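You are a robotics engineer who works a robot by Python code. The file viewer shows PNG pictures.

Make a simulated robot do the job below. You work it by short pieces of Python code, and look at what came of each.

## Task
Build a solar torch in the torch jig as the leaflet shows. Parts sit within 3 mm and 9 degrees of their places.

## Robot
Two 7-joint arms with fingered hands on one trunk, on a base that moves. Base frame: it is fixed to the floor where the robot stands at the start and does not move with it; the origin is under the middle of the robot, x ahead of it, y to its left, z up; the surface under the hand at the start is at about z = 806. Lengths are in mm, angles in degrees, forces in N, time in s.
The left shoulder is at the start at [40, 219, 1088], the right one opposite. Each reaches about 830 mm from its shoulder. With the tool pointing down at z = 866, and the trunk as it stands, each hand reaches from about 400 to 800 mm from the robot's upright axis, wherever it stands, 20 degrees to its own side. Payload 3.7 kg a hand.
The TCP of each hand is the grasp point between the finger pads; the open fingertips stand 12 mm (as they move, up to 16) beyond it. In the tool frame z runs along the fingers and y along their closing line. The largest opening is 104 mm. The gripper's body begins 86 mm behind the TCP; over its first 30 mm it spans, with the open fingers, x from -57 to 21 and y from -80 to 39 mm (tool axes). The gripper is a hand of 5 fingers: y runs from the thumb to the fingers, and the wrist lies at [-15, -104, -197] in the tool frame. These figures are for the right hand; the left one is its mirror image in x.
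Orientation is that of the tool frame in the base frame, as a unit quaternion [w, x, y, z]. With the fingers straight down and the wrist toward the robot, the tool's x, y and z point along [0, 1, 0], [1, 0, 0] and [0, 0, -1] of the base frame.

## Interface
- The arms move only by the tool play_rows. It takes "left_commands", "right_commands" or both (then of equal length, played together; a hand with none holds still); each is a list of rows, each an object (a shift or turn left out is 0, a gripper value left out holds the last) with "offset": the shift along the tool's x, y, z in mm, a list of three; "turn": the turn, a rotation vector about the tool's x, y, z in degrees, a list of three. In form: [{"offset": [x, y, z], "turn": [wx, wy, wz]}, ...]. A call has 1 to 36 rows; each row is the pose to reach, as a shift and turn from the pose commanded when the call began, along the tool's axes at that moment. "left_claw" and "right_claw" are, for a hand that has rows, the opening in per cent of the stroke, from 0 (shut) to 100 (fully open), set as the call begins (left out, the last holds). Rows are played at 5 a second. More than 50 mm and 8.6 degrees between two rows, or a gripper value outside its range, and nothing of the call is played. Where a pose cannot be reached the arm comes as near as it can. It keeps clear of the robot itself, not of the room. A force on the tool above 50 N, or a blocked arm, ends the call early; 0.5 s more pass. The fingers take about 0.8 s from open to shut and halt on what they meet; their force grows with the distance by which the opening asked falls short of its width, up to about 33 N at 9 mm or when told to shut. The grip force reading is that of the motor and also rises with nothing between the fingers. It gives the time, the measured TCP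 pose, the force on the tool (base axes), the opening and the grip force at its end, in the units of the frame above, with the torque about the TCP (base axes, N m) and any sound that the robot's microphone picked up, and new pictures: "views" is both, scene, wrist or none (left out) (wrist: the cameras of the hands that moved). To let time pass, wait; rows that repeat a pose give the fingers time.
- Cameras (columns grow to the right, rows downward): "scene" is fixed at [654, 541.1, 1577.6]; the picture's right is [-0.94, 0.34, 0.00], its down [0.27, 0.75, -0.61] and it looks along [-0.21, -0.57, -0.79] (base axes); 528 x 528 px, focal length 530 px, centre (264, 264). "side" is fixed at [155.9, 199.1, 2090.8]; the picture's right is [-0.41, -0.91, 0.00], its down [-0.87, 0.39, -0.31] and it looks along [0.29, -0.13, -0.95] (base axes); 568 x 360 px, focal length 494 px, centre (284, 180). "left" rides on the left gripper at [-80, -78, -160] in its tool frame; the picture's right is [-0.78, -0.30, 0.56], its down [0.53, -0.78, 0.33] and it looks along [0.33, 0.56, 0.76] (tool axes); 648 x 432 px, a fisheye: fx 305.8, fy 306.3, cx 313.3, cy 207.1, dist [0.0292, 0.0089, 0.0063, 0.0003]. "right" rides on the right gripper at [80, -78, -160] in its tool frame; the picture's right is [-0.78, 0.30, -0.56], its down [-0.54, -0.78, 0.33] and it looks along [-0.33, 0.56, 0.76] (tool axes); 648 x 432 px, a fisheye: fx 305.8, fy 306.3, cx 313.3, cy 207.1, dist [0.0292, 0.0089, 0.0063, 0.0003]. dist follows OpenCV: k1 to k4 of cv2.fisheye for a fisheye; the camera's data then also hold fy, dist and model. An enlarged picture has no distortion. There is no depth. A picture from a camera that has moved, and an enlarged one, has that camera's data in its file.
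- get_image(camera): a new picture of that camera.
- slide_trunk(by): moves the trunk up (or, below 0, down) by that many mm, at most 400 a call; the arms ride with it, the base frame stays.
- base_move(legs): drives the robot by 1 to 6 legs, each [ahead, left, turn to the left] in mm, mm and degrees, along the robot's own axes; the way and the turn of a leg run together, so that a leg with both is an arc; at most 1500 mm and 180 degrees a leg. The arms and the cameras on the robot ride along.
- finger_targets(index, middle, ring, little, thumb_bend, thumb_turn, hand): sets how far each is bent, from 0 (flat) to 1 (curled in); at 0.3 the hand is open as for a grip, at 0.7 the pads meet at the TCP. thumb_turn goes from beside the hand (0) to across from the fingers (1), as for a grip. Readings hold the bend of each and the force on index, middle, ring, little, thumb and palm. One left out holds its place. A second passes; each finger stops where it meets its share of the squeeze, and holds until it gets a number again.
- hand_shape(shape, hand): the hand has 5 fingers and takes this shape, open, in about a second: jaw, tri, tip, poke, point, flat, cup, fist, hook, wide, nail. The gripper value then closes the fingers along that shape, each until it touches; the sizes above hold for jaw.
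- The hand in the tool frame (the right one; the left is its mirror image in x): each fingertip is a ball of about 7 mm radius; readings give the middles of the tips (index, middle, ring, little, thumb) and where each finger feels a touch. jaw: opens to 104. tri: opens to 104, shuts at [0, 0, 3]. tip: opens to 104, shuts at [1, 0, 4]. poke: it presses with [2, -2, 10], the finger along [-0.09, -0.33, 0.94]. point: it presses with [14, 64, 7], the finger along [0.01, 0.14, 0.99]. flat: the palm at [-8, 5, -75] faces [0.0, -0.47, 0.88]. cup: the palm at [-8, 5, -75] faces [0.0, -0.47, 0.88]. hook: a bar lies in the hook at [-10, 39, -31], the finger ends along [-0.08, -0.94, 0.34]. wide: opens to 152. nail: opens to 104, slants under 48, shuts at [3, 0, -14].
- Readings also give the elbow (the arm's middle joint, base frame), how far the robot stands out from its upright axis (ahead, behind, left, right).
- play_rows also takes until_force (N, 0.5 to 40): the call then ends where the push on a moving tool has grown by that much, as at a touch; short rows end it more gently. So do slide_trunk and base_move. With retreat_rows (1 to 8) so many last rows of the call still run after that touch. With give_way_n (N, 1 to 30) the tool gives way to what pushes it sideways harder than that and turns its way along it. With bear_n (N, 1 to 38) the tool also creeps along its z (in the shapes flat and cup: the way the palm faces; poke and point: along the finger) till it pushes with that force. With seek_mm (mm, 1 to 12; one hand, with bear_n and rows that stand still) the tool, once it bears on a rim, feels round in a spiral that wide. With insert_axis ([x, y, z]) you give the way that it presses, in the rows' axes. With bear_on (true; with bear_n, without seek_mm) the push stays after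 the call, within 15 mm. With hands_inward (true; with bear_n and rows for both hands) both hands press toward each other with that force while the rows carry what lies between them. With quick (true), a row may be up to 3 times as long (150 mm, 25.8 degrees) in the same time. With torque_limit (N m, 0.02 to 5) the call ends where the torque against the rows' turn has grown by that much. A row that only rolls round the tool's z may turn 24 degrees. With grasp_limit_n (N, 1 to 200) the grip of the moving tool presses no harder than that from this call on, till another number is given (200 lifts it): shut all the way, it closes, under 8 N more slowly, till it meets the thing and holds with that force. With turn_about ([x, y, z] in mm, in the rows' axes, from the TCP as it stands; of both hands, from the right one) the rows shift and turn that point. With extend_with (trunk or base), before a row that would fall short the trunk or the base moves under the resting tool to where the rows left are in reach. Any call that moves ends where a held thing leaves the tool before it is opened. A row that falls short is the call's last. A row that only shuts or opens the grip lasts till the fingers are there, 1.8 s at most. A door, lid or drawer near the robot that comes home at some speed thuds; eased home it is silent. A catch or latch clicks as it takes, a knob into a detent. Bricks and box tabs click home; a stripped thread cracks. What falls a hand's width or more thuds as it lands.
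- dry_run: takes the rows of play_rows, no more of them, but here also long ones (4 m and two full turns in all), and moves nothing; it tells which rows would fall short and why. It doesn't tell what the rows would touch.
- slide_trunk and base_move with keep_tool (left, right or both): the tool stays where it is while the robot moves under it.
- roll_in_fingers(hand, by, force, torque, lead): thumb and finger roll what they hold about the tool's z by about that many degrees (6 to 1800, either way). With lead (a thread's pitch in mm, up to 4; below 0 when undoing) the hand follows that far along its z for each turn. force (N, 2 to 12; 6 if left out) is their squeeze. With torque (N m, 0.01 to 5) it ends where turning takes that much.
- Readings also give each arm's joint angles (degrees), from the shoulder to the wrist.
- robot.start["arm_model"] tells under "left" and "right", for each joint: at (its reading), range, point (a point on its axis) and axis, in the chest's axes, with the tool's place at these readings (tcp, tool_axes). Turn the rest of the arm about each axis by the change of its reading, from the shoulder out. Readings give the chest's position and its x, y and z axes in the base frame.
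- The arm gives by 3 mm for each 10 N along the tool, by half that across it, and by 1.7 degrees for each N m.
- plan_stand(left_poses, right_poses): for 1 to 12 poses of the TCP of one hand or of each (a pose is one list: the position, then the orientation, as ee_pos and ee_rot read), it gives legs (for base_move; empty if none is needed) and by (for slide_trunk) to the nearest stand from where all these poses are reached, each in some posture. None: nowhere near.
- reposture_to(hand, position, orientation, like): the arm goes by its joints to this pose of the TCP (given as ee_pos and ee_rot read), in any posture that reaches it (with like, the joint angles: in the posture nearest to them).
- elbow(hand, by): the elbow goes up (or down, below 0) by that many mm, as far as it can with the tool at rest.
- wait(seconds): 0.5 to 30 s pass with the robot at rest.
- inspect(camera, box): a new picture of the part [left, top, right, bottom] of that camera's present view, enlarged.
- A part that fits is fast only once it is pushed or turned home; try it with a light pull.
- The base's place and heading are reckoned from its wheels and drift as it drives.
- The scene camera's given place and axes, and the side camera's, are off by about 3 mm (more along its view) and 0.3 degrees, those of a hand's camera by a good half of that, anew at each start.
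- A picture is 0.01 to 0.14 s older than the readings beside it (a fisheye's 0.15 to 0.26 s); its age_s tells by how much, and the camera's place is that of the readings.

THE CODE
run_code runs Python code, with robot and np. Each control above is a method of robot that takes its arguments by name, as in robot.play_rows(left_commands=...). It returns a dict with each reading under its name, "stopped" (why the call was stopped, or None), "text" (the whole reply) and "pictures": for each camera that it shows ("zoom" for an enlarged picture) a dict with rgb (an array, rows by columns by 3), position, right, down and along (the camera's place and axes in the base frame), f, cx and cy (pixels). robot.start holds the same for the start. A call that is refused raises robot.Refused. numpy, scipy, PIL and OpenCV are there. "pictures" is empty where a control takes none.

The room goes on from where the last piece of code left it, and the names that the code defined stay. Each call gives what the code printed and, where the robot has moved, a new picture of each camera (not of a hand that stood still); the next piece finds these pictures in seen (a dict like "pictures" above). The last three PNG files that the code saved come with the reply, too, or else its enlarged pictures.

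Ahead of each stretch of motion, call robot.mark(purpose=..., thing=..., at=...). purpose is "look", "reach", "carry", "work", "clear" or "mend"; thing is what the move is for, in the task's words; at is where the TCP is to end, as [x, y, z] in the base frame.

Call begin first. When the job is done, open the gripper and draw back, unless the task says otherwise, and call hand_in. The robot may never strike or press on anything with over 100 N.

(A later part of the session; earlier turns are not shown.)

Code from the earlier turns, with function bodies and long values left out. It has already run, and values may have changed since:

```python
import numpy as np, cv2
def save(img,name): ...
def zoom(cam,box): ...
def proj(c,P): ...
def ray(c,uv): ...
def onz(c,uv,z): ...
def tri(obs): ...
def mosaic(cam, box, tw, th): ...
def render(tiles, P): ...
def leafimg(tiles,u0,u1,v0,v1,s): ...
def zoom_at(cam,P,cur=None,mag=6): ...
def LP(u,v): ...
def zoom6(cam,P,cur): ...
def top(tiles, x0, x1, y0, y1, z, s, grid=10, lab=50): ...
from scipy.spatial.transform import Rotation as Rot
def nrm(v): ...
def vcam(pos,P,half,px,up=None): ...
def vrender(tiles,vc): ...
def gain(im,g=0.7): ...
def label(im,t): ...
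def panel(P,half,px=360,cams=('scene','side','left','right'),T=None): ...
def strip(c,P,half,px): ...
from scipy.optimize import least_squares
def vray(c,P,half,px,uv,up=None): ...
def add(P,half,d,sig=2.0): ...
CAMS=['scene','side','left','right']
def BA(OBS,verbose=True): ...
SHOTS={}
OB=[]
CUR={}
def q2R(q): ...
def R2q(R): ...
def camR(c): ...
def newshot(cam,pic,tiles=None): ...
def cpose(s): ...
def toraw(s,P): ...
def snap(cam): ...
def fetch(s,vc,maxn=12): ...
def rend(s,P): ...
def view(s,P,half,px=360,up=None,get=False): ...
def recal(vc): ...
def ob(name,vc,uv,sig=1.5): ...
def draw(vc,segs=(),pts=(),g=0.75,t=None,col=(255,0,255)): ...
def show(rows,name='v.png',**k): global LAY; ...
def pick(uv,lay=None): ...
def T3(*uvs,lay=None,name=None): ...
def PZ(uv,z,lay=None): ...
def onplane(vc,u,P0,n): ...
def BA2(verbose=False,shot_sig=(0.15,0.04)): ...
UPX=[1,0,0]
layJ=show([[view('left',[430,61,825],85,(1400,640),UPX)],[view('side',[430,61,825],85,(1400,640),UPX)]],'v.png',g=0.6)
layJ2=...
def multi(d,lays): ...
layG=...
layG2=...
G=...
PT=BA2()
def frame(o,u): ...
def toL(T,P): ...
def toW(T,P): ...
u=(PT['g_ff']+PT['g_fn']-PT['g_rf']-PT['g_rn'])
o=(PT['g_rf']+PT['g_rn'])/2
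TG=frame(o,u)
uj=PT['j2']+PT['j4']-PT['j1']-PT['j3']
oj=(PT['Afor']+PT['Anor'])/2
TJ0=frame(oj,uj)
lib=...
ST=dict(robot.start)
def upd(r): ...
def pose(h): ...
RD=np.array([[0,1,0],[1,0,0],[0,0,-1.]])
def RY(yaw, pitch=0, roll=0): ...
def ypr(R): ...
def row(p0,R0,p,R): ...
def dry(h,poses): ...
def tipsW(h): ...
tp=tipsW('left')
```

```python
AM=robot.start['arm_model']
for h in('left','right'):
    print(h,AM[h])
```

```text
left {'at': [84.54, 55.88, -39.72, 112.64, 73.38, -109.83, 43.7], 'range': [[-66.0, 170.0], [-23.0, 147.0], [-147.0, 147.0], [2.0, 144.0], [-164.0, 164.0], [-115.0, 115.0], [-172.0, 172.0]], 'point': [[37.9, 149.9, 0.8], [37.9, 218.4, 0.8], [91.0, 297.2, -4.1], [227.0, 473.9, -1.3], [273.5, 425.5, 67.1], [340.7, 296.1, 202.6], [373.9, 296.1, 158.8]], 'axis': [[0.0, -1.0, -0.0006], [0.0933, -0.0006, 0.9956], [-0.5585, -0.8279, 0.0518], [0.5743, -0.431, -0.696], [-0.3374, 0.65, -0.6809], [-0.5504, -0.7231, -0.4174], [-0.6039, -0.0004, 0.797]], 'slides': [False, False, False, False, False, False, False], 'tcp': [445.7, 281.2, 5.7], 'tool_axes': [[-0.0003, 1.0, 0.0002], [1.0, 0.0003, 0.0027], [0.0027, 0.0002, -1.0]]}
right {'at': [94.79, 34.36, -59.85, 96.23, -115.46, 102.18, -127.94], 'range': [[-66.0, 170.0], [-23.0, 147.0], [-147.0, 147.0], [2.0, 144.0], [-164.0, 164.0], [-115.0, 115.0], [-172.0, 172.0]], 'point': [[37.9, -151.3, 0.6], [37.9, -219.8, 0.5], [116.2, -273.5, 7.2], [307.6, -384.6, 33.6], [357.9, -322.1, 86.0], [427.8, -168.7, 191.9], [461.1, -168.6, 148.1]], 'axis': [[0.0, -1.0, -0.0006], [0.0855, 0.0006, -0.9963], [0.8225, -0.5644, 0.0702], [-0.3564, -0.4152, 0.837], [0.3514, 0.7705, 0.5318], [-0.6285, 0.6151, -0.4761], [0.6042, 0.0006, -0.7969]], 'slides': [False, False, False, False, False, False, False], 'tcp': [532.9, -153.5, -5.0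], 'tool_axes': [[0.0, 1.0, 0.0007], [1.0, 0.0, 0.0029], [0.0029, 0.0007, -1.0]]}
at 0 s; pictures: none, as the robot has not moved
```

```python
lib=r'''
CMD={h:pose(h) for h in('left','right')}
LOG=[]
def path(p0,R0,wps,vmax=42,wmax=7.8,acc=0.34,rad=30,vend=None):
    # wps: list of (p,R[,speed mm/row on the leg that ends there]); returns list of (p,R)
    P=[np.array(p0,float)]+[np.array(w[0],float) for w in wps]; Q=[np.zeros(3)]+[Rot.from_matrix(w[1]@R0.T).as_rotvec() for w in wps]
    V=[vmax]+[w[2] if len(w)>2 else vmax for w in wps]
    X=[np.r_[p,q] for p,q in zip(P,Q)]; n=len(X); pts=[X[0]]; vs=[V[1]]
    def seg(a,b,v):
        for t in np.linspace(0,1,60)[1:]: pts.append(a+(b-a)*t); vs.append(v)
    for i in range(1,n):
        if i<n-1:
            l0=np.linalg.norm(P[i]-P[i-1]); l1=np.linalg.norm(P[i+1]-P[i])
            r=rad[i-1] if hasattr(rad,'__len__') else rad
            a=X[i]+(X[i-1]-X[i])*min(0.5,r/max(l0,1e-6)); b=X[i]+(X[i+1]-X[i])*min(0.5,r/max(l1,1e-6))
            seg(pts[-1],a,V[i])
            for t in np.linspace(0,1,40)[1:]: pts.append((1-t)**2*a+2*t*(1-t)*X[i]+t*t*b); vs.append(V[i]*(1-t)+V[i+1]*t)
        else: seg(pts[-1],X[i],V[i])
    pts=np.array(pts); vs=np.array(vs); d=np.diff(pts,axis=0)
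    dl=np.linalg.norm(d[:,:3],axis=1); da=np.degrees(np.linalg.norm(d[:,3:],axis=1))
    ds=np.maximum(np.maximum(dl/42,da/wmax),1e-9)
    lim=np.r_[0,np.minimum(1,ds/np.maximum(np.maximum(dl/vs[1:],da/wmax),1e-12))]; lim[-1]=0
    for i in range(1,len(lim)): lim[i]=min(lim[i],np.sqrt(lim[i-1]**2+2*acc*ds[i-1]))
    for i in range(len(lim)-2,-1,-1): lim[i]=min(lim[i],np.sqrt(lim[i+1]**2+2*acc*0.7*ds[i]))
    t=np.r_[0,np.cumsum(2*ds/np.maximum(lim[1:]+lim[:-1],1e-6))]; N=max(1,int(np.ceil(t[-1])))
    out=[]
    for k in range(1,N+1):
        x=np.array([np.interp(t[-1]*k/N,t,pts[:,j]) for j in range(6)]); out.append((x[:3],Rot.from_rotvec(x[3:]).as_matrix()@R0))
    return out
def brief(h):
    p,R=pose(h); F=np.array(ST[h+'_force'])
    s=f"{h} p={p} ypr={ypr(R)} F={F} gap={ST[h+'_finger_gap']} grip={ST[h+'_grasp_force']} ff={ST[h+'_finger forces']}"
    return s
SKIP=('left_','right_','time_s','trunk travel','robot x','stands out','chest ')
def extra(r): return ' | '.join(l for l in r['text'].split('\n') if l.strip() and (not l.startswith(SKIP) or 'touch' in l.split(':')[0] or 'mean' in l.split(':')[0]))
def play(plan,claw=None,quiet=False,**k):
    # plan: {hand: list of (p,R)} absolute commanded poses
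    N=max(len(v) for v in plan.values()); kw={}
    for h,v in plan.items():
        v=list(v)+[v[-1]]*(N-len(v)); p0,R0=CMD[h]; kw[h+'_commands']=[row(p0,R0,p,R) for p,R in v]
    for h,c in (claw or {}).items(): kw[h+'_claw']=float(c)
    r=upd(robot.play_rows(**kw,**k)); LOG.append(r['text'])
    for h,v in plan.items():
        if r['stopped'] or k.get('bear_n') or k.get('give_way_n') or np.linalg.norm(pose(h)[0]-v[-1][0])>6: CMD[h]=pose(h)
        else: CMD[h]=v[-1]
        if not quiet: print(brief(h),'err',pose(h)[0]-v[-1][0])
    if r['stopped'] or extra(r): print('  t',r['time_s'],'stopped:',r['stopped'],'|',extra(r))
    return r
def go(h,wps,claw=None,hold=0,vmax=42,rad=30,acc=0.34,other=None,oclaw=None,**k):
    pl={h:path(*CMD[h],wps,vmax=vmax,rad=rad,acc=acc)}; pl[h]+=[pl[h][-1]]*hold; cl={} if claw is None else {h:claw}
    if other:
        o='left' if h=='right' else 'right'; pl[o]=path(*CMD[o],other,rad=40)
        if oclaw is not None: cl[o]=oclaw
    N=max(len(v) for v in pl.values())
    if N>36:
        pl={a:list(v)+[v[-1]]*(N-len(v)) for a,v in pl.items()}
        r=play({a:v[:N//2] for a,v in pl.items()},cl,**k)
        if r['stopped']: return r
        return play({a:v[N//2:] for a,v in pl.items()},None,**k)
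    return play(pl,cl,**k)
def grip(h,pct,n=1,**k): return play({h:[CMD[h]]*n},{h:pct},**k)
def shape(h,s):
    r=upd(robot.hand_shape(shape=s,hand=h)); print(h,s,ST[h+'_fingertips'],ST[h+'_finger_gap'],r['stopped']); return r
def mark(purpose,thing,at): robot.mark(purpose=purpose,thing=thing,at=[round(float(a),1) for a in at])
def fix(h,p,R):
    # commanded pose that should give the measured pose (p,R), given the present tracking error
    pm,Rm=pose(h); pc,Rc=CMD[h]; return np.asarray(p,float)+(pc-pm), Rc@Rm.T@R
def snapall(cams=CAMS):
    for c in cams: s=snap(c); s['tool']={h:pose(h) for h in('left','right')}; s['tips']={h:np.array(ST[h+'_fingertips']) for h in('left','right')}
'''
open('lib3.py','w').write(lib); exec(lib)
gp=toW(TG,[41,0,-2]); print(gp)
mark('reach','green lower shell',gp)
shape('left','tri')
r=go('left',[([gp[0]-25,gp[1]+5,960],RY(1.3)),([gp[0],gp[1],885],RY(1.3))],claw=64,rad=60)
print(r['text'])
```

```text
[681.17 231.63 835.01]
left tri [[-9.2, 58.5, 2.7], [8.2, 58.3, 4.4], [24.5, -7.3, -52.1], [37.0, -9.0, -55.8], [0.1, -59.5, 1.4]] 102.2 None
left p=[681.  231.6 887. ] ypr=[ 1.3  -0.16 -0.16] F=[ 0.4  0.1 -1.3] gap=65.4 grip=0.0 ff=[0.0, 0.1, 0.0, 0.1, 0.0, 0.0] err [-0.17 -0.03  2.  ]
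  t 4.4 stopped: None | left joints allow a turn about the tool's z of: [60.0, -70.0]
time_s: 4.4
left_ee_pos: [681.0, 231.6, 887.0]
left_ee_rot: [0.002, 0.699, 0.715, 0.0]
left_force: [0.4, 0.1, -1.3]
left_wrist_torque: [0.02, -0.02, 0.01]
left_finger_gap: 65.4
left_grasp_force: 0.0
left_shape: tri
left_bend: [0.45, 0.44, 0.95, 0.96, 0.45, 0.99]
left_finger forces: [0.0, 0.1, 0.0, 0.1, 0.0, 0.0]
left_fingertips: [[-8.3, 40.4, 4.1], [9.0, 40.1, 4.2], [25.6, -7.2, -55.8], [36.0, -8.3, -61.7], [0.3, -39.8, 3.0]]
left_joint angles: [73.5, 30.5, -58.7, 65.7, 48.7, -71.5, 30.5]
left_elbow: [316.9, 363.9, 1024.9]
right_ee_pos: [537.1, -152.0, 1079.3]
right_ee_rot: [-0.001, 0.707, 0.707, 0.0]
right_force: [0.6, -0.5, 0.9]
right_wrist_torque: [0.0, 0.03, 0.02]
right_finger_gap: 103.3
right_grasp_force: 0.1
right_shape: jaw
right_bend: [0.3, 0.3, 0.3, 0.3, 0.3, 0.97]
right_finger forces: [0.1, 0.1, 0.0, 0.0, 0.0, 0.0]
right_fingertips: [[5.7, 58.5, 3.0], [-10.7, 58.8, 4.3], [-27.4, 59.9, -0.5], [-43.0, 57.1, -19.2], [0.4, -58.8, 2.3]]
right_joint angles: [94.0, 34.6, -59.7, 97.1, -115.8, 102.1, -127.6]
right_elbow: [308.3, -382.2, 1122.0]
left joints allow a turn about the tool's z of: [60.0, -70.0]
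trunk travel left (down, up): [-325.0, 146.0]
robot x, y, heading: [-2.7, -2.0, -0.1]
stands out: [752.0, 383.0, 443.0, 462.0]
chest position: [3.3, 1.1, 1093.1]
chest axes: [[1.0, 0.0, -0.0028], [0.0, 1.0, -0.0002], [0.0028, 0.0002, 1.0]]
at 4 s; pictures: scene, left, side
```

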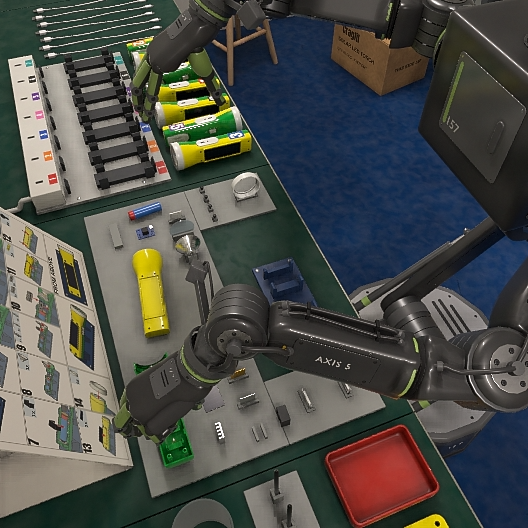

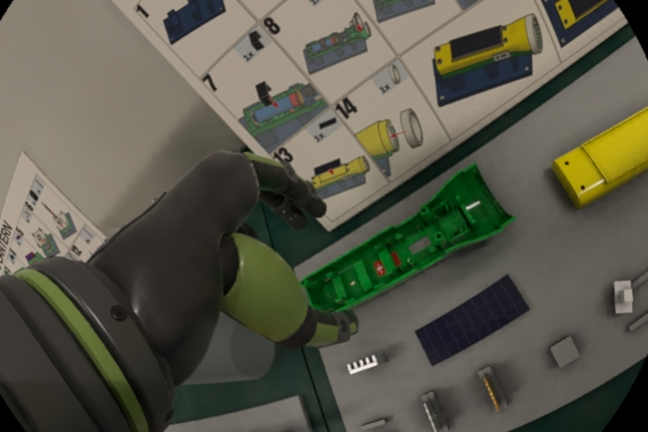

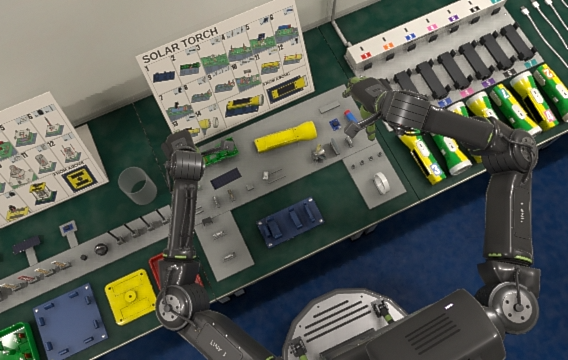

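```python
snapall(); L1=CUR['left']
gp_=[PT[k] for k in G]
layG3=show([[view('left',toW(TG,[38,0,-3]),48,(1400,760),UPX,get=True)],[view('left',toW(TG,[120,0,-3]),48,(1400,900),UPX,get=True)]],'v.png',g=0.6,pts=gp_)
layP=show([[view('left',PT['s1']*0.5+PT['s3']*0.5,18,460,UPX,get=True),view('left',[616,258,825],20,460,UPX,get=True),view('left',[612,176,809],50,460,UPX,get=True)],
 [view('left',[562,176,822],22,460,UPX,get=True),view('left',[561,221,822],22,460,UPX,get=True),view('left',[655,45,830],30,460,UPX,get=True)]],'v2.png',pts=[PT[k] for k in('s1','s2','s3','s4','b1','b2')])
```

```text
at 4 s; pictures: v.png, v2.png
```

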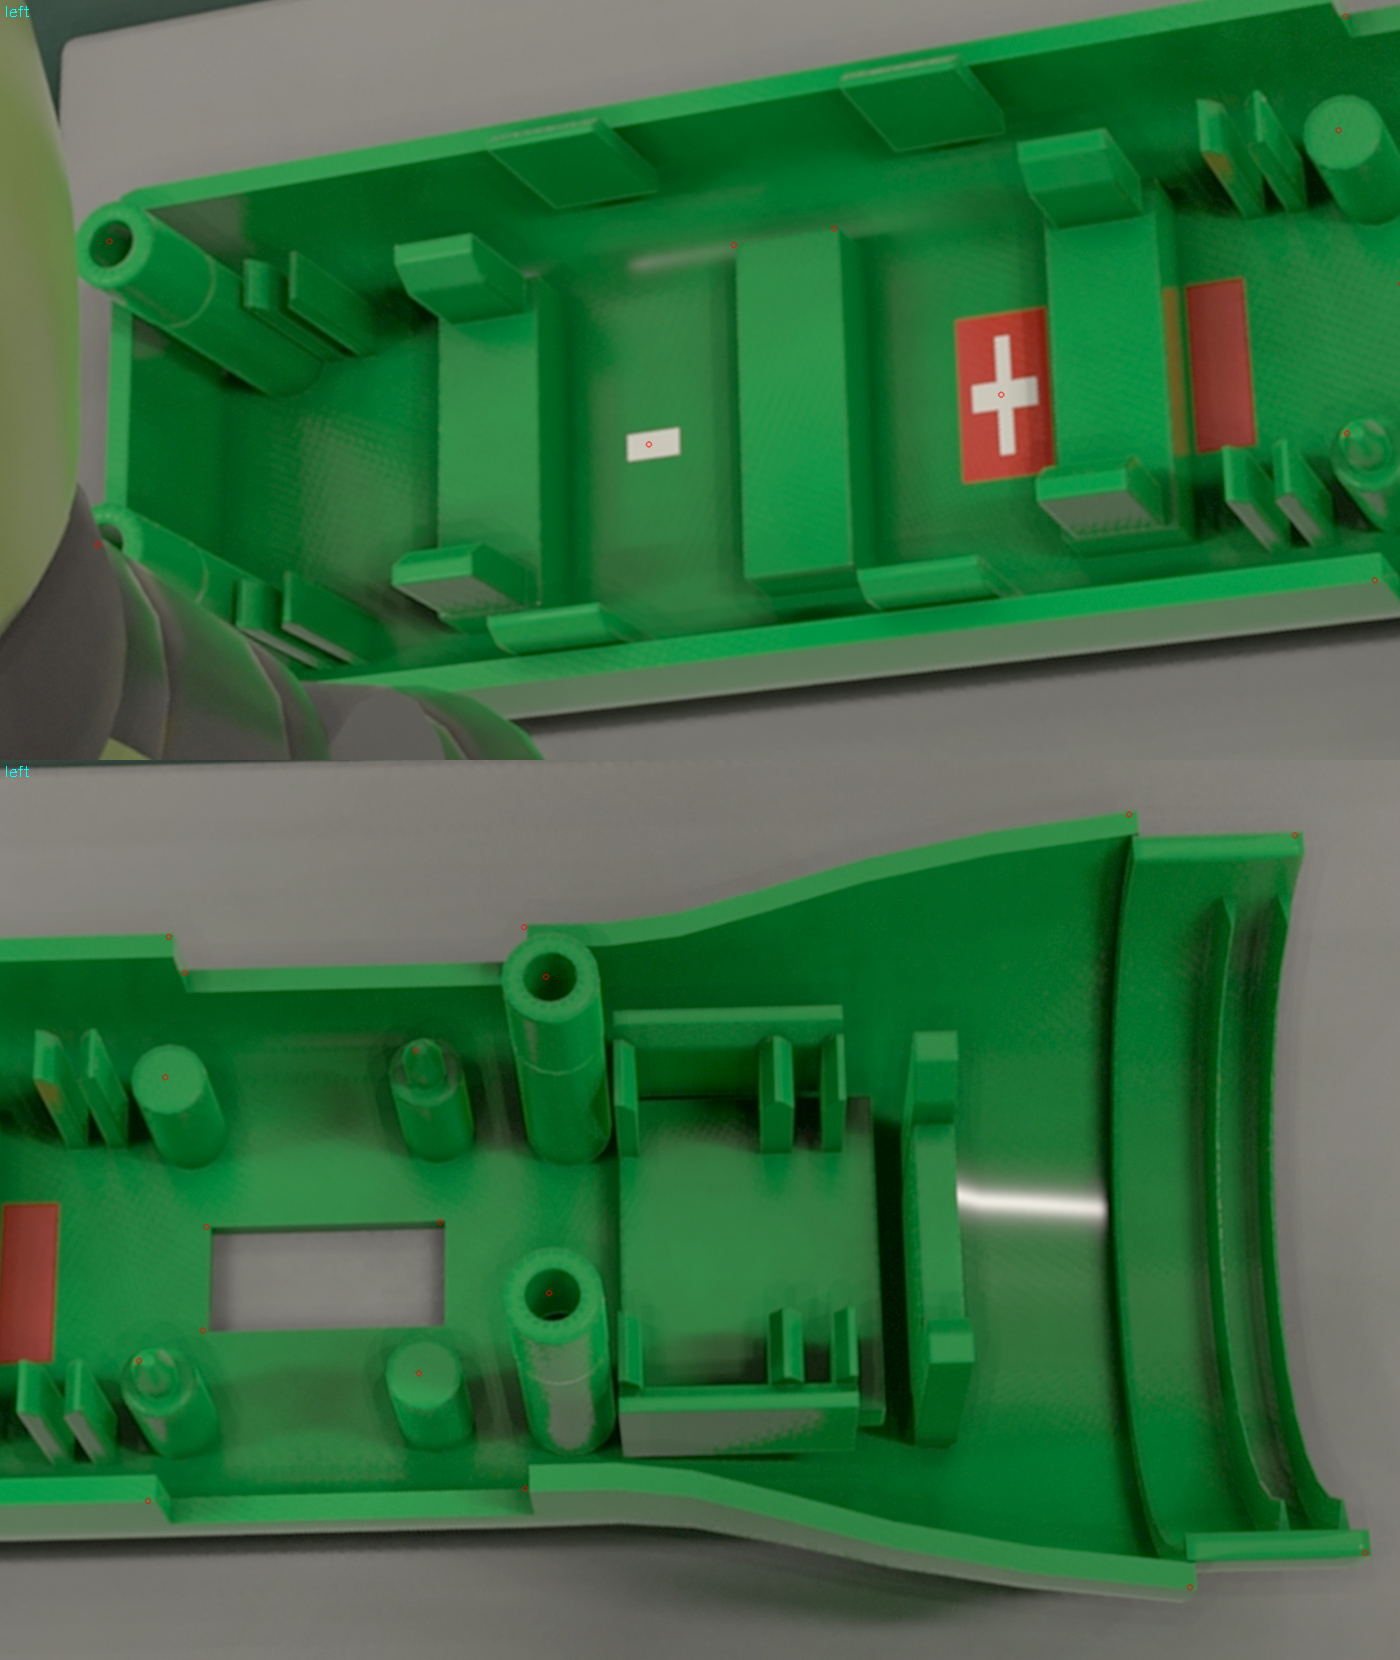

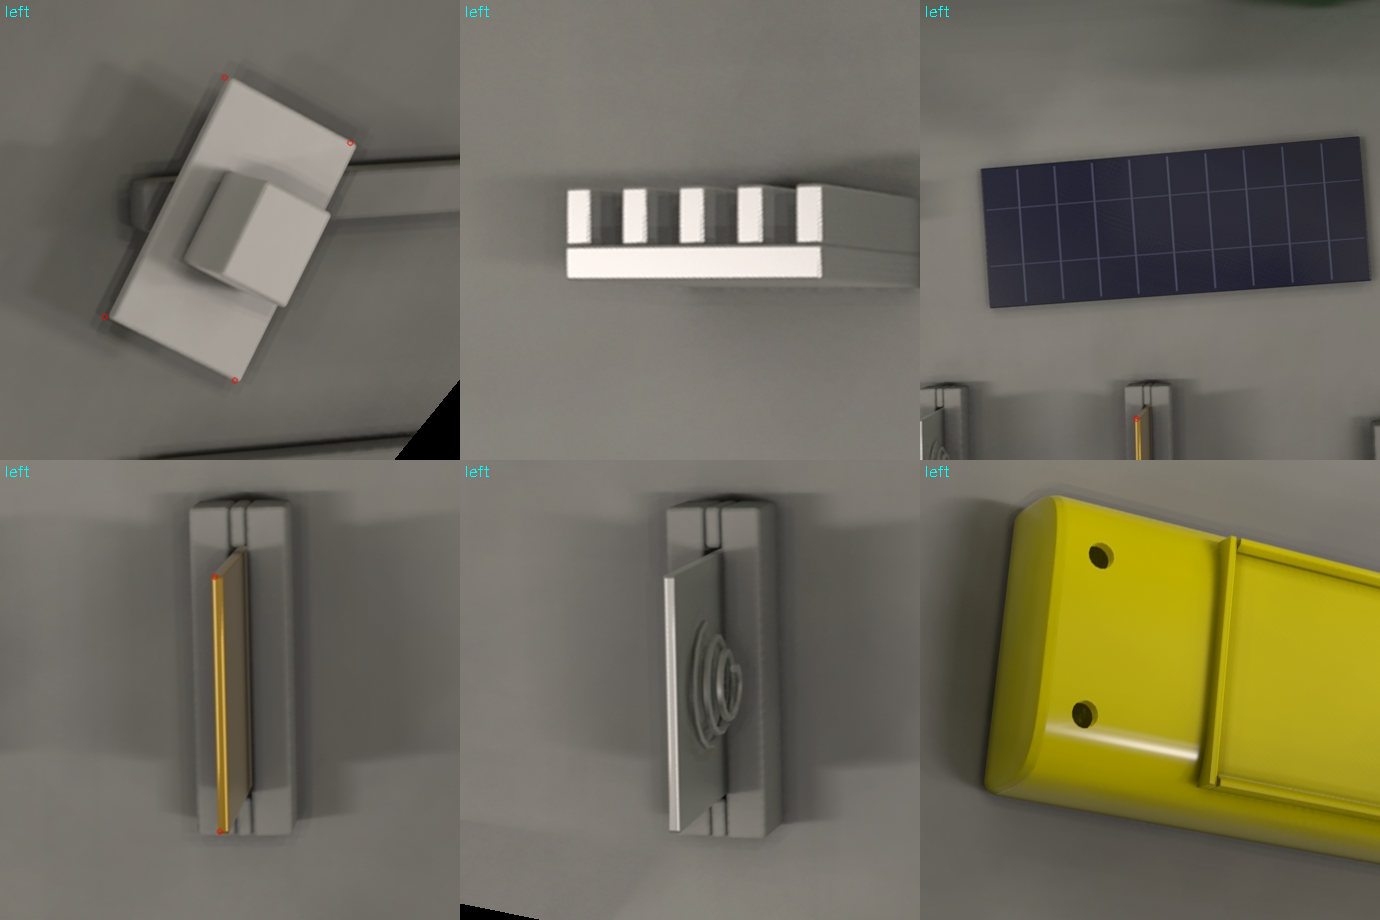

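```python
OB[:]=[o for o in OB if not(o[0] in('g_pinf',) and SHOTS[o[1]]['cam']=='scene')]
multi({k:[v] for k,v in dict(g_rf=[(112,243)],g_minus=[(654,444)],g_plus=[(1005,395)],g_ribff=[(838,231)],g_postf=[(1343,131),(170,1078)],g_ff=[(550,976)],g_fn=[(555,1294)],g_postn=[(424,1374)],
 g_nfr=[(172,934)],g_nb=[(187,970)],g_nff=[(528,925)],g_nnf=[(530,1489)],g_nnr=[(154,1501)],g_wfr=[(211,1227)],g_wff=[(445,1221)],g_wnr=[(210,1332)],g_hf=[(1136,811)],g_tf=[(1303,831)],g_tn=[(1370,1556)],g_hn=[(1196,1588)],g_pinf=[(423,1046)],g_pinn=[(147,1360)]).items()},[layG3])
multi({k:[v] for k,v in dict(s1=[(230,77)],s2=[(355,144)],s3=[(239,381)],s4=[(111,318)],b1=[(218,577)],b2=[(224,831)]).items()},[layP])
PT=BA2()
u=(PT['g_ff']+PT['g_fn']-PT['g_rf']-PT['g_rn']); o=(PT['g_rf']+PT['g_rn'])/2; o[2]=np.mean([PT[k][2] for k in('g_nfr','g_nnf','g_nnr','g_nff')])
TG=frame(o,u); print(TG[:3,3], np.degrees(np.arctan2(u[1],u[0])))
for n in G: print(n,toL(TG,PT[n]),end='; ')
def TL(T,*o):
    P,r=tri([(recal(pick(uv,l)[0]),pick(uv,l)[1]) for l,uv in o]); return f'{toL(T,P)} {r}'
a,b,c=layG3,layG,layG2
print()
print('rear rib1',TL(TG,(a,(251,260)),(b,(165,741)),(c,(183,897))))
print('rear rib2',TL(TG,(a,(293,252)),(b,(189,740)),(c,(207,890))))
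print('front rib1',TL(TG,(a,(1207,100)),(b,(737,211)),(b,(709,737)),(c,(668,744))))
print('front rib2',TL(TG,(a,(1258,93)),(b,(764,210)),(b,(733,736)),(c,(697,737))))
print('saddle1 prong top rear',TL(TG,(a,(395,245)),(b,(258,742)),(c,(226,204)),(c,(259,879))))
print('saddle1 prong top front',TL(TG,(a,(472,235)),(b,(304,742)),(b,(315,222)),(c,(275,203)),(c,(299,867))))
print('saddle1 floor',TL(TG,(a,(525,313)),(b,(305,799)),(c,(342,910))))
print('saddle2 prong top front',TL(TG,(a,(1107,129)),(b,(657,740)),(b,(688,221)),(c,(650,196)),(c,(617,767))))
print('tab1 top front',TL(TG,(a,(597,120)),(b,(417,168)),(c,(358,791))))
print('hs wall far front top',TL(TG,(a,(842,1006)),(b,(1154,203)),(b,(1131,735)),(c,(1157,177)),(c,(1106,609))))
print('hs rib0 ridge',TL(TG,(a,(623,1040)),(b,(1016,748)),(c,(980,667))))
print('hs rib1 ridge',TL(TG,(a,(777,1037)),(b,(1124,222)),(b,(1097,748)),(c,(1066,640))))
print('hs rib2 ridge',TL(TG,(a,(836,1035)),(b,(1156,222)),(b,(1127,748)),(c,(1101,628))))
print('hs floor',TL(TG,(a,(793,1152)),(c,(1122,707)),(b,(1106,818))))
print('refl prong far front',TL(TG,(a,(957,1032)),(b,(1217,224)),(b,(1194,745)),(c,(1221,192)),(c,(1162,608))))
print('refl floor',TL(TG,(a,(952,1122)),(b,(1189,800)),(c,(1193,666))))
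print('refl prong near front',TL(TG,(a,(973,1361)),(b,(1222,423)),(b,(1210,894)),(c,(1176,806))))
print('lens rib1 tip',TL(TG,(a,(1227,898)),(b,(1336,697)),(b,(1352,131))))
print('lens rib2 tip',TL(TG,(a,(1283,896)),(b,(1363,697)),(b,(1377,129))))
```

```text
cal [[-1.15, -2.6, 3.41, 0.36, 0.19, -0.22], [-1.7, -1.48, -0.95, -0.07, -0.03, 0.12], [-0.41, 0.92, -2.93, 0.12, -0.04, -0.09], [-0.46, -0.22, 3.29, 0.05, 0.08, 0.08]] 
sd hand [0.95 0.9  1.19 0.06 0.06 0.07 0.95 0.92 1.25 0.07 0.08 0.07] rms 0.135 max 0.71 ('g_pinn', 0) shot dev max [0.02 0.01 0.03 0.03 0.01 0.03]
[680.2  272.18 837.39] -88.7238819790319
g_rf [ 0.01 10.95 11.83]; g_rn [ -0.01 -10.95  11.88]; g_ff [110.18  10.98  12.05]; g_fn [110.28 -10.98  12.23]; g_minus [ 29.72  -0.15 -14.34]; g_plus [ 56.03  -0.09 -14.5 ]; g_postf [82.79 11.1  -3.88]; g_postn [100.68 -11.02  -3.75]; g_pinf [100.7   11.6   -0.64]; g_pinn [ 82.44 -10.72  -0.31]; g_nfr [83.31 20.23 -0.07]; g_nnf [108.01 -20.26  -0.09]; g_nnr [ 83.37 -20.56   0.2 ]; g_nff [108.11  20.31  -0.04]; g_nb [83.42 20.38 -6.45]; g_hf [150.94  27.96   0.04]; g_hn [151.08 -27.99   0.06]; g_tf [162.52  26.05  -0.01]; g_tn [162.68 -25.93  -0.45]; g_wfr [ 84.31   3.89 -14.69]; g_wff [101.17   3.95 -14.88]; g_wnr [ 84.4   -4.05 -14.65]; g_ribfr [38.35 12.16 -9.52]; g_ribff [45.9  12.12 -9.52]; 
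rear rib1 [ 3.98 13.24 -0.62] [0.18 0.2  0.24]
rear rib2 [ 7.04 13.66 -1.23] [0.17 0.07 0.13]
front rib1 [74.41 13.46 -0.61] [0.23 0.06 0.17 0.29]
front rib2 [77.81 13.6  -0.94] [0.21 0.12 0.29 0.09]
saddle1 prong top rear [16.02 12.22  0.15] [0.07 0.07 0.05 0.05]
saddle1 prong top front [21.89 12.27 -0.07] [0.09 0.09 0.11 0.06 0.08]
saddle1 floor [21.87  9.52 -8.63] [0.44 0.2  0.36]
saddle2 prong top front [67.75 12.28  0.1 ] [0.25 0.12 0.04 0.07 0.15]
tab1 top front [32.89 18.    3.09] [0.18 0.24 0.06]
hs wall far front top [129.84  14.58  -2.32] [0.06 0.12 0.13 0.07 0.14]
hs rib0 ridge [114.45  12.09  -1.72] [0.14 0.04 0.1 ]
hs rib1 ridge [125.21  12.1   -1.66] [0.04 0.24 0.23 0.07]
hs rib2 ridge [129.37  12.17  -1.71] [0.07 0.37 0.45 0.17]
hs floor [126.56   7.33 -10.98] [0.28 0.12 0.19]
refl prong far front [137.54  11.81  -0.83] [0.09 0.09 0.06 0.11 0.06]
refl floor [137.39   7.74  -7.44] [0.12 0.1  0.06]
refl prong near front [137.59 -11.89  -0.91] [0.09 0.09 0.18 0.24]
lens rib1 tip [158.03  23.19  -4.68] [0.36 0.4  0.48]
lens rib2 tip [161.91  23.51  -5.21] [0.17 0.4  0.4 ]
at 4 s; pictures: none, as the robot has not moved
```

```python
gp=toW(TG,[41,0,-1])
r=go('left',[(gp+[0,0,-0.5],RY(1.28),22)])
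if abs(pose('left')[0][2]-gp[2])<2.2:
    r=grip('left',20,grasp_limit_n=14)
    print(ST['left_fingertips'])
snapall(['left','scene'])
show([view('left',toW(TG,[50,0,-3]),62,(1100,760),UPX,get=True)],'v.png',g=0.6,pts=[PT[k] for k in G])
```

```text
left p=[681.6 231.6 838.2] ypr=[ 1.3  -0.08 -0.08] F=[ 0.  -0.1 -0.4] gap=65.4 grip=0.1 ff=[0.0, 0.0, 0.0, 0.0, 0.1, 0.0] err [0.49 0.41 2.31]
  t 5.9 stopped: None | left joints allow a turn about the tool's z of: [50.0, -70.0]
left p=[681.2 232.  838.7] ypr=[ 1.3   0.   -0.16] F=[-0.1 -0.7 -0.2] gap=35.1 grip=13.6 ff=[5.1, 4.4, 0.0, 0.1, 9.5, 0.1] err [0.09 0.81 2.81]
  t 7.0 stopped: None | left_mean force: [0.21, -0.16, 0.32] | left_touch: [[-8.9, 20.2, 4.1], [8.1, 19.9, 4.2], -, -, [0.4, -22.0, 3.2]] | right_mean force: [0.11, 0.12, 0.13] | left joints allow a turn about the tool's z of: [50.0, -70.0]
[[-9.3, 23.8, 3.5], [8.5, 23.7, 3.7], [24.6, -6.5, -57.7], [36.0, -8.0, -62.7], [0.6, -27.0, 3.3]]
at 7 s; pictures: scene, left, side, v.png
```

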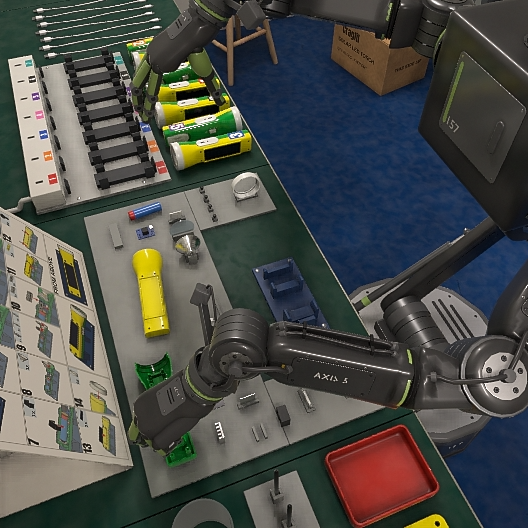

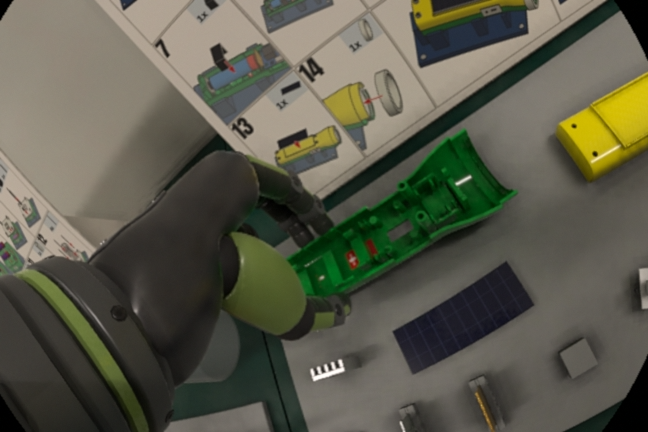

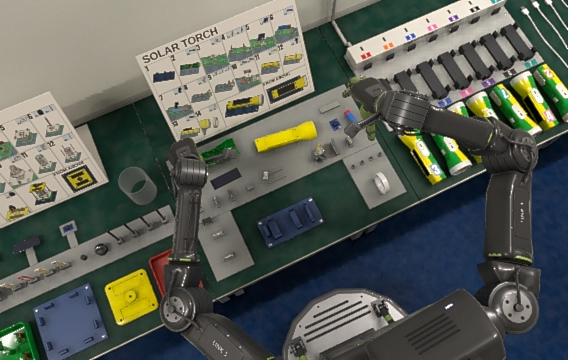

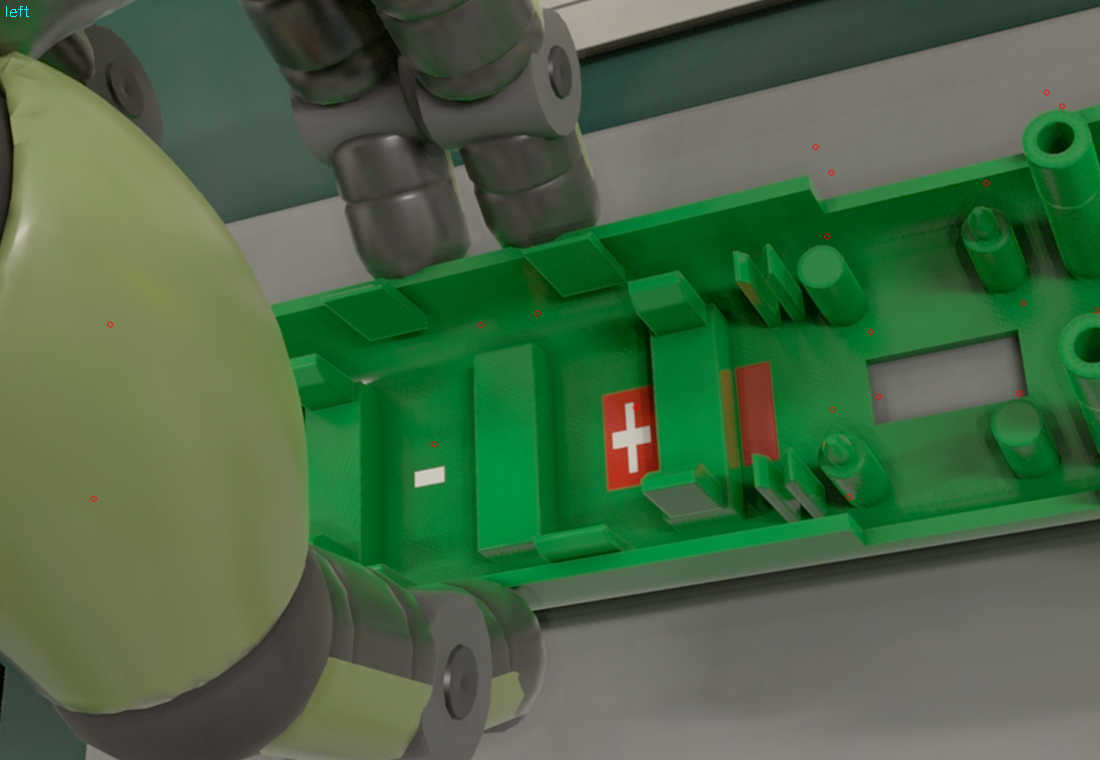

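```python
lib=r'''
def mkT(p,R): T=np.eye(4); T[:3,:3]=R; T[:3,3]=p; return T
def toolT(h): return mkT(*pose(h))
inv=np.linalg.inv
def dT(x): return mkT(x[:3],Rot.from_rotvec(np.radians(x[3:6])).as_matrix())
def desc(T): return f'p={T[:3,3]} rot={Rot.from_matrix(T[:3,:3]).as_rotvec(degrees=True)}'
def pnp(T0_,items,prior=(5,5,5,5,5,5),lay=None,sig=0.12):
    # items: list of (model point, picked uv[, lay]); T0_: prior pose (object->world)
    O=[]
    for it in items:
        vc,u=pick(it[1],it[2] if len(it)>2 else lay); recal(vc); O.append((np.array(it[0],float),vc['position'],ray(vc,u)))
    def e(x):
        T=T0_@dT(x); return np.array([np.cross(toW(T,m)-p,d) for m,p,d in O])
    s=least_squares(lambda x:np.r_[e(x).ravel()/sig,x/np.array(prior,float)],np.zeros(6),loss='soft_l1',f_scale=2)
    sd=np.sqrt(np.diag(np.linalg.pinv(s.jac.T@s.jac)))
    print('pnp d',s.x,'sd',sd,'res',np.linalg.norm(e(s.x),axis=1)); return T0_@dT(s.x)
def tool_for(Tgoal,Tin): T=Tgoal@inv(Tin); return T[:3,3].copy(),T[:3,:3].copy()
def up(T,dz): T=T.copy(); T[2,3]+=dz; return T
'''
open('lib4.py','w').write(lib); exec(lib)
GM={n:toL(TG,PT[n]) for n in G}
it=dict(g_minus=(430,476),g_plus=(631,437),g_postf=(823,266),g_postn=(1017,423),g_ff=(1057,137),g_fn=(1088,344),g_nfr=(808,177),g_nb=(823,202),g_wfr=(866,360),g_wff=(1019,330),g_wnr=(876,423),g_ribff=(533,344),g_ribfr=(474,353))
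Tg=pnp(TG,[(GM[k],v) for k,v in it.items()])
Tin=inv(toolT('left'))@Tg; print('in hand',desc(Tin))
uj=PT['j2']+PT['j4']-PT['j1']-PT['j3']; oj=(PT['Afor']+PT['Anor'])/2; oj[2]=(PT['Sf'][2]+PT['Sn'][2])/2
TJ0=frame(oj,uj); print(desc(TJ0))
TS=TJ0@mkT([1.3,0,16.5],np.eye(3))
p1,R1=tool_for(up(TS,22),Tin); print(p1,ypr(R1))
mark('carry','green lower shell',p1-[0,0,22])
p0,R0=CMD['left']
r=go('left',[(p0+[0,0,65],R0,22),(p1+[0,0,40],R1),(p1,R1,18)],rad=35)
snapall()
Tp=toolT('left')@Tin
def shell_segs(T):
    s=[[(-7,20.5,0),(83.3,20.5,0),(83.3,20.5,-6.4),(108,20.5,-6.4),(108,20.5,0)],[(-7,-20.5,0),(83.3,-20.5,0),(83.3,-20.5,-6.4),(108,-20.5,-6.4),(108,-20.5,0)],[(-7,20.5,0),(-7,-20.5,0)],
       [(84.3,4,-14.7),(101.2,4,-14.7),(101.2,-4,-14.7),(84.3,-4,-14.7),(84.3,4,-14.7)]]
    return [toW(T,a) for a in s]
JP=[PT[k] for k in 'Afor Afof Afif Anor Anof Bfor Bfof Bnor Bnof Cfor Cfof Cnor Cnof Efr Eff Efc Sf Sn j1 j2 j3 j4'.split()]
lay=show([[view('left',toW(Tp,[85,0,-15]),75,(1300,800),UPX,get=True)],[view('scene',toW(Tp,[65,0,-15]),95,(1300,620),UPX,get=True)]],'v.png',g=0.6,pts=JP+[toW(Tp,m) for m in GM.values()],segs=shell_segs(Tp))
```

```text
pnp d [-0.97 -4.04 -0.8   0.3  -0.04  0.7 ] sd [0.08 0.18 0.26 0.25 0.27 0.16] res [0.08 0.11 0.19 0.11 0.15 0.42 0.12 0.23 0.01 0.08 0.28 0.12 0.31]
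in hand p=[41.17 -4.13  1.99] rot=[  -1.07 -179.87    0.48]
p=[429.07 117.43 827.39] rot=[ -0.     0.   -88.67]
[433.71  75.02 867.95] [ 0.65  0.31 -0.13]
left p=[433.1  74.1 869.9] ypr=[ 0.97  0.41 -0.08] F=[-0.3  0.2 -0.5] gap=34.1 grip=14.6 ff=[7.8, 6.6, 0.0, 0.0, 14.4, 0.0] err [-0.61 -0.92  1.95]
  t 10.3 stopped: None | left_touch: [[-8.7, 18.8, 4.2], [9.5, 18.7, 3.1], -, -, [0.6, -21.6, 3.1]] | left joints allow a turn about the tool's z of: [240.0, -90.0]
at 10 s; pictures: scene, left, side, v.png
```

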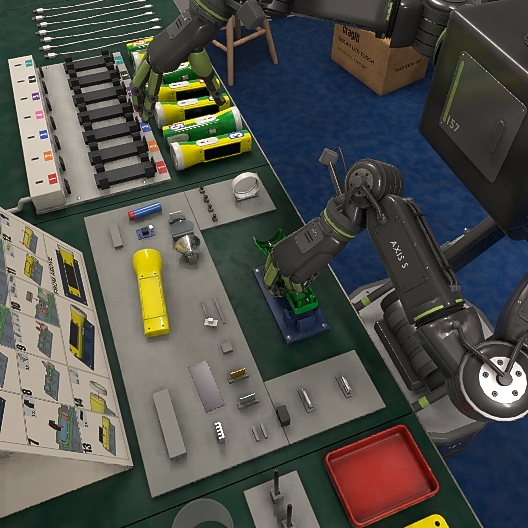

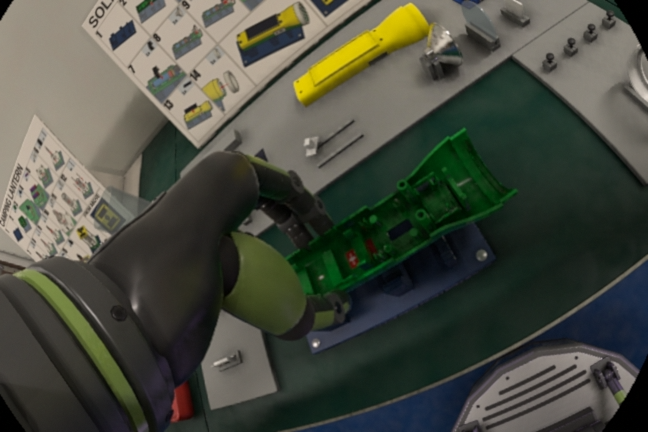

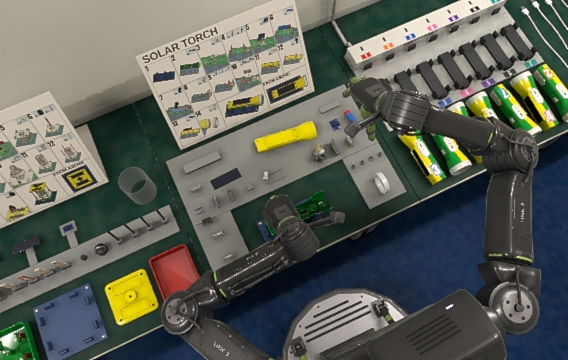

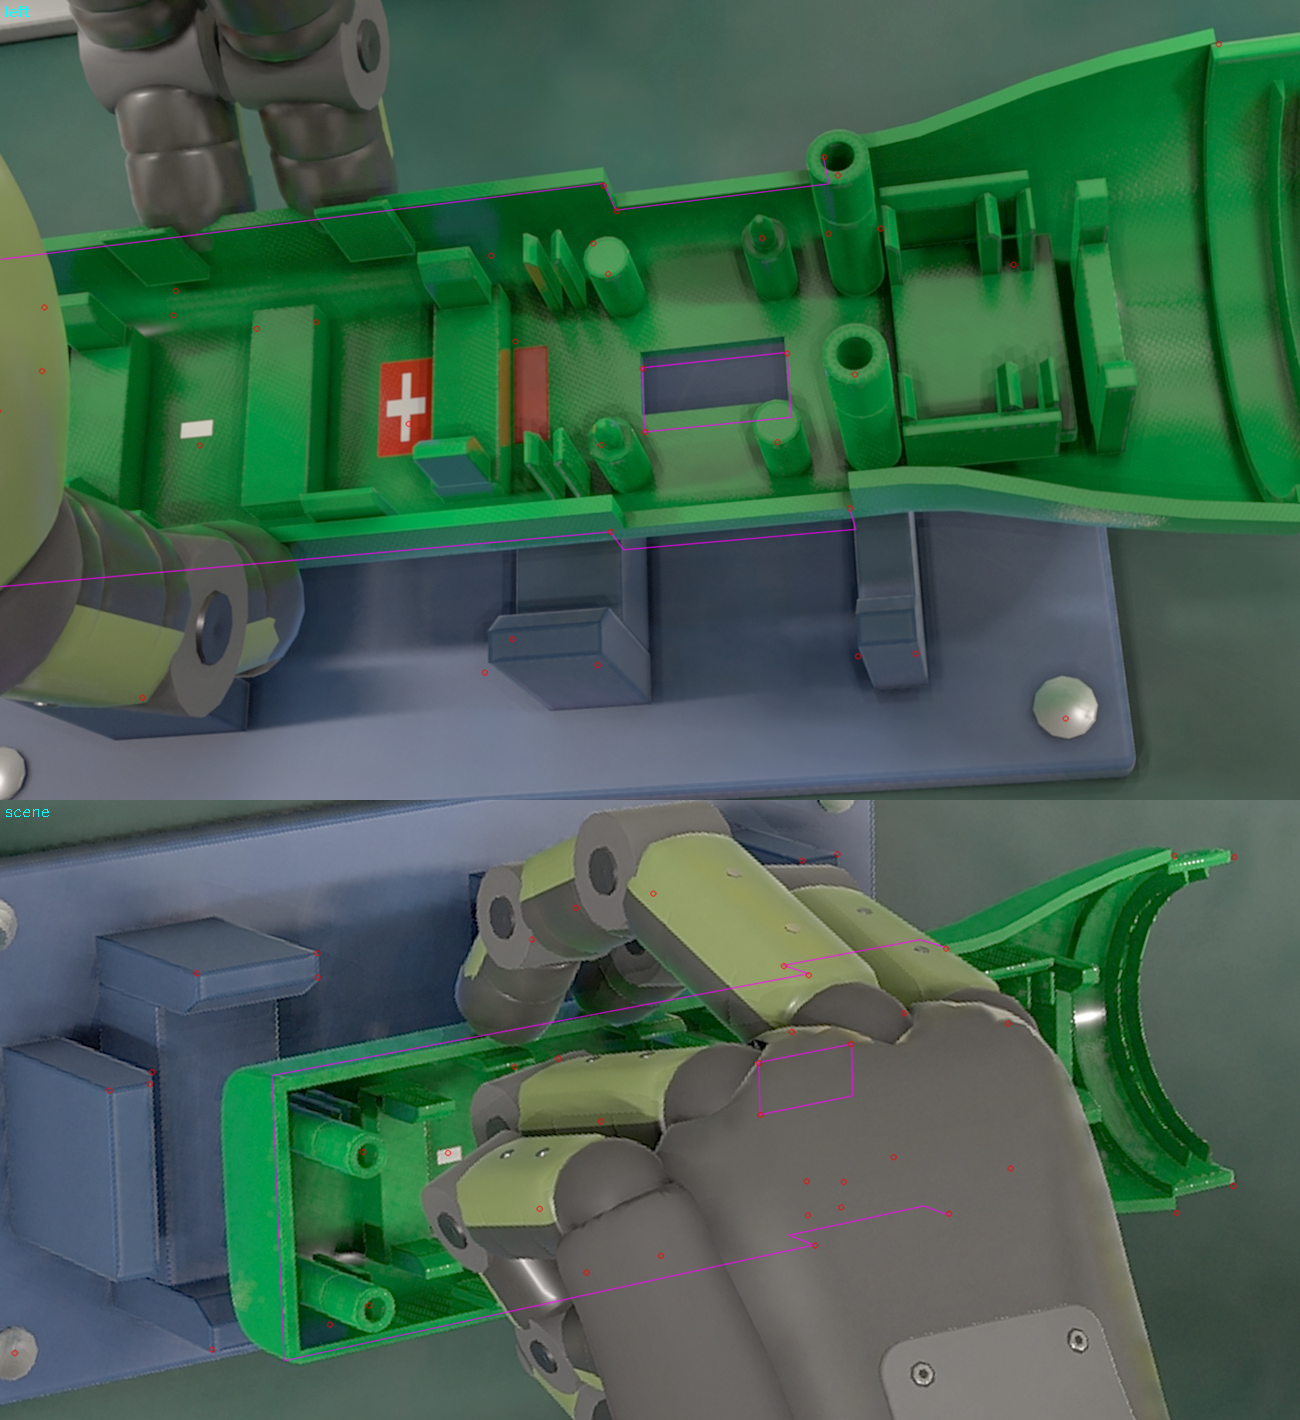

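```python
for s in SHOTS.values():
    if s['cam']=='left' and 'tool' in s:
        p,R=s['tool']['left']; print(s['id'],R.T@(s['pos']-p),Rot.from_matrix(R.T@s['R']).as_rotvec(degrees=True),s['pic']['age_s'],[np.round(t['position']-s['pos'],2).tolist() for t in s['tiles'][:2]],[np.round(t['along']-s['pic']['along'],4).tolist() for t in s['tiles'][:2]])
r=upd(robot.get_image(camera='left')); print(r['text'][:300])
L=[s for s in SHOTS.values() if s['cam']=='left']
a,b=L[-2]['pic']['rgb'],L[-1]['pic']['rgb']; c=r['pictures']['left']['rgb']
crop=lambda im:cv2.resize(im[120:340,260:530],None,fx=2.5,fy=2.5,interpolation=cv2.INTER_CUBIC)
ga,gb=[cv2.cvtColor(crop(i),cv2.COLOR_RGB2GRAY) for i in(a,b)]
save(gain(np.dstack([ga,gb,gb]),0.6),'v.png')
print(r['pictures']['left']['position'],L[-1]['pos'])
```

```text
6 [ -79.04  -76.45 -160.69] [ -38.52  -38.34 -143.61] 0.197 [[0.0, 0.0, 0.0], [0.0, 0.0, 0.0]] [[0.0, 0.0, 0.0], [0.0, 0.0, 0.0]]
8 [ -79.71  -77.92 -159.37] [ -38.7   -38.43 -143.62] 0.199 [[0.0, 0.0, 0.0], [0.0, 0.0, 0.0]] [[0.0, 0.0, 0.0], [0.0, 0.0, 0.0]]
12 [ -79.15  -76.58 -159.45] [ -38.66  -38.58 -143.49] 0.21 [[0.0, 0.0, 0.0], [0.0, 0.0, 0.0]] [[0.0, 0.0, 0.0], [0.0, 0.0, 0.0]]
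taken
[ 359.    -6.1 1030. ] [ 359.    -6.1 1030. ]
at 10 s; pictures: v.png
```

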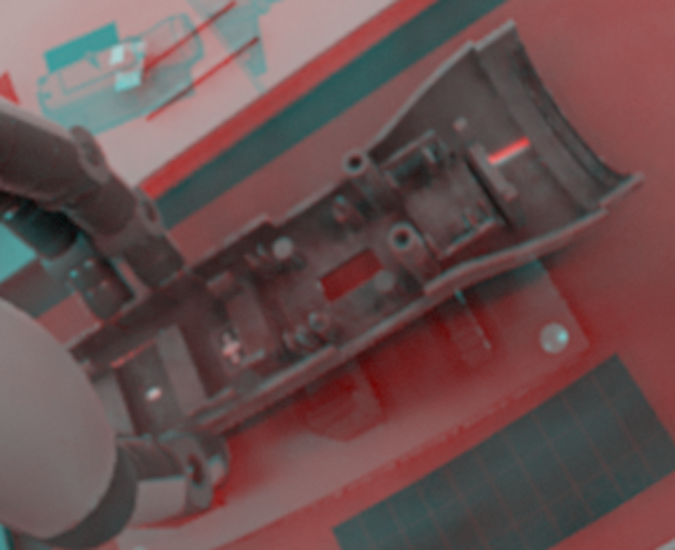

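```python
for t in LOG: print([l for l in t.split('\n') if l.startswith(('right_ee','chest','robot x'))])
Rs=[s for s in SHOTS.values() if s['cam']=='right']
for s in Rs:
    print(s['id'],s['pos'],Rot.from_matrix(s['R']@Rs[0]['R'].T).as_rotvec(degrees=True))
g=[cv2.cvtColor(s['pic']['rgb'],cv2.COLOR_RGB2GRAY) for s in Rs]
m=np.zeros_like(g[0]); m[10:420,100:300]=255
p0_=cv2.goodFeaturesToTrack(g[0],200,0.02,6,mask=m)
for s,gi in zip(Rs[1:],g[1:]):
    p1_,st,er=cv2.calcOpticalFlowPyrLK(g[0],gi,p0_,None,winSize=(15,15))
    Pw=onz(Rs[0]['pic'],p0_[:,0].astype(float),812); ok=(Pw[:,0]<740)&(st[:,0]==1)
    pred=proj(s['pic'],Pw)-p0_[:,0]; print(s['id'],'flow',np.median((p1_-p0_)[ok,0],0),'pred',np.median(pred[ok],0))
for k,v in seen.items(): print(k,v['position'])
```

```text
['right_ee_pos: [537.1, -152.0, 1079.3]', 'right_ee_rot: [-0.001, 0.707, 0.707, 0.0]', 'robot x, y, heading: [-2.7, -2.0, -0.1]', 'chest position: [3.3, 1.1, 1093.1]', 'chest axes: [[1.0, 0.0, -0.0028], [0.0, 1.0, -0.0002], [0.0028, 0.0002, 1.0]]']
['right_ee_pos: [537.1, -152.0, 1079.3]', 'right_ee_rot: [-0.001, 0.707, 0.707, 0.0]', 'robot x, y, heading: [-2.7, -2.0, -0.1]', 'chest position: [3.3, 1.0, 1093.1]', 'chest axes: [[1.0, 0.0, -0.0029], [0.0, 1.0, -0.0001], [0.0029, 0.0001, 1.0]]']
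['right_ee_pos: [537.2, -152.0, 1079.3]', 'right_ee_rot: [-0.001, 0.707, 0.707, 0.0]', 'robot x, y, heading: [-2.7, -2.0, -0.1]', 'chest position: [3.3, 1.1, 1093.1]', 'chest axes: [[1.0, 0.0, -0.0029], [0.0, 1.0, -0.0002], [0.0029, 0.0002, 1.0]]']
['right_ee_pos: [536.7, -152.8, 1079.5]', 'right_ee_rot: [-0.001, 0.707, 0.707, 0.0]', 'robot x, y, heading: [-2.7, -2.0, -0.1]', 'chest position: [1.6, -0.2, 1094.2]', 'chest axes: [[1.0, 0.0, -0.0022], [0.0, 1.0, 0.0003], [0.0022, -0.0003, 1.0]]']
3 [ 459.8  -73.6 1240.5] [0. 0. 0.]
7 [ 459.8  -74.  1240.5] [-0.01  0.06 -0.  ]
13 [ 459.9  -71.9 1240.7] [ 0.03 -0.03  0.15]
7 flow [-0.19 -0.35] pred [-0.13 -0.41]
13 flow [-0.62 -0.35] pred [1.07 1.02]
scene [ 654.   541.1 1577.6]
right [ 459.9  -71.9 1240.7]
left [ 359.    -6.1 1030. ]
side [ 155.9  199.1 2090.8]
at 10 s; pictures: none, as the robot has not moved
```

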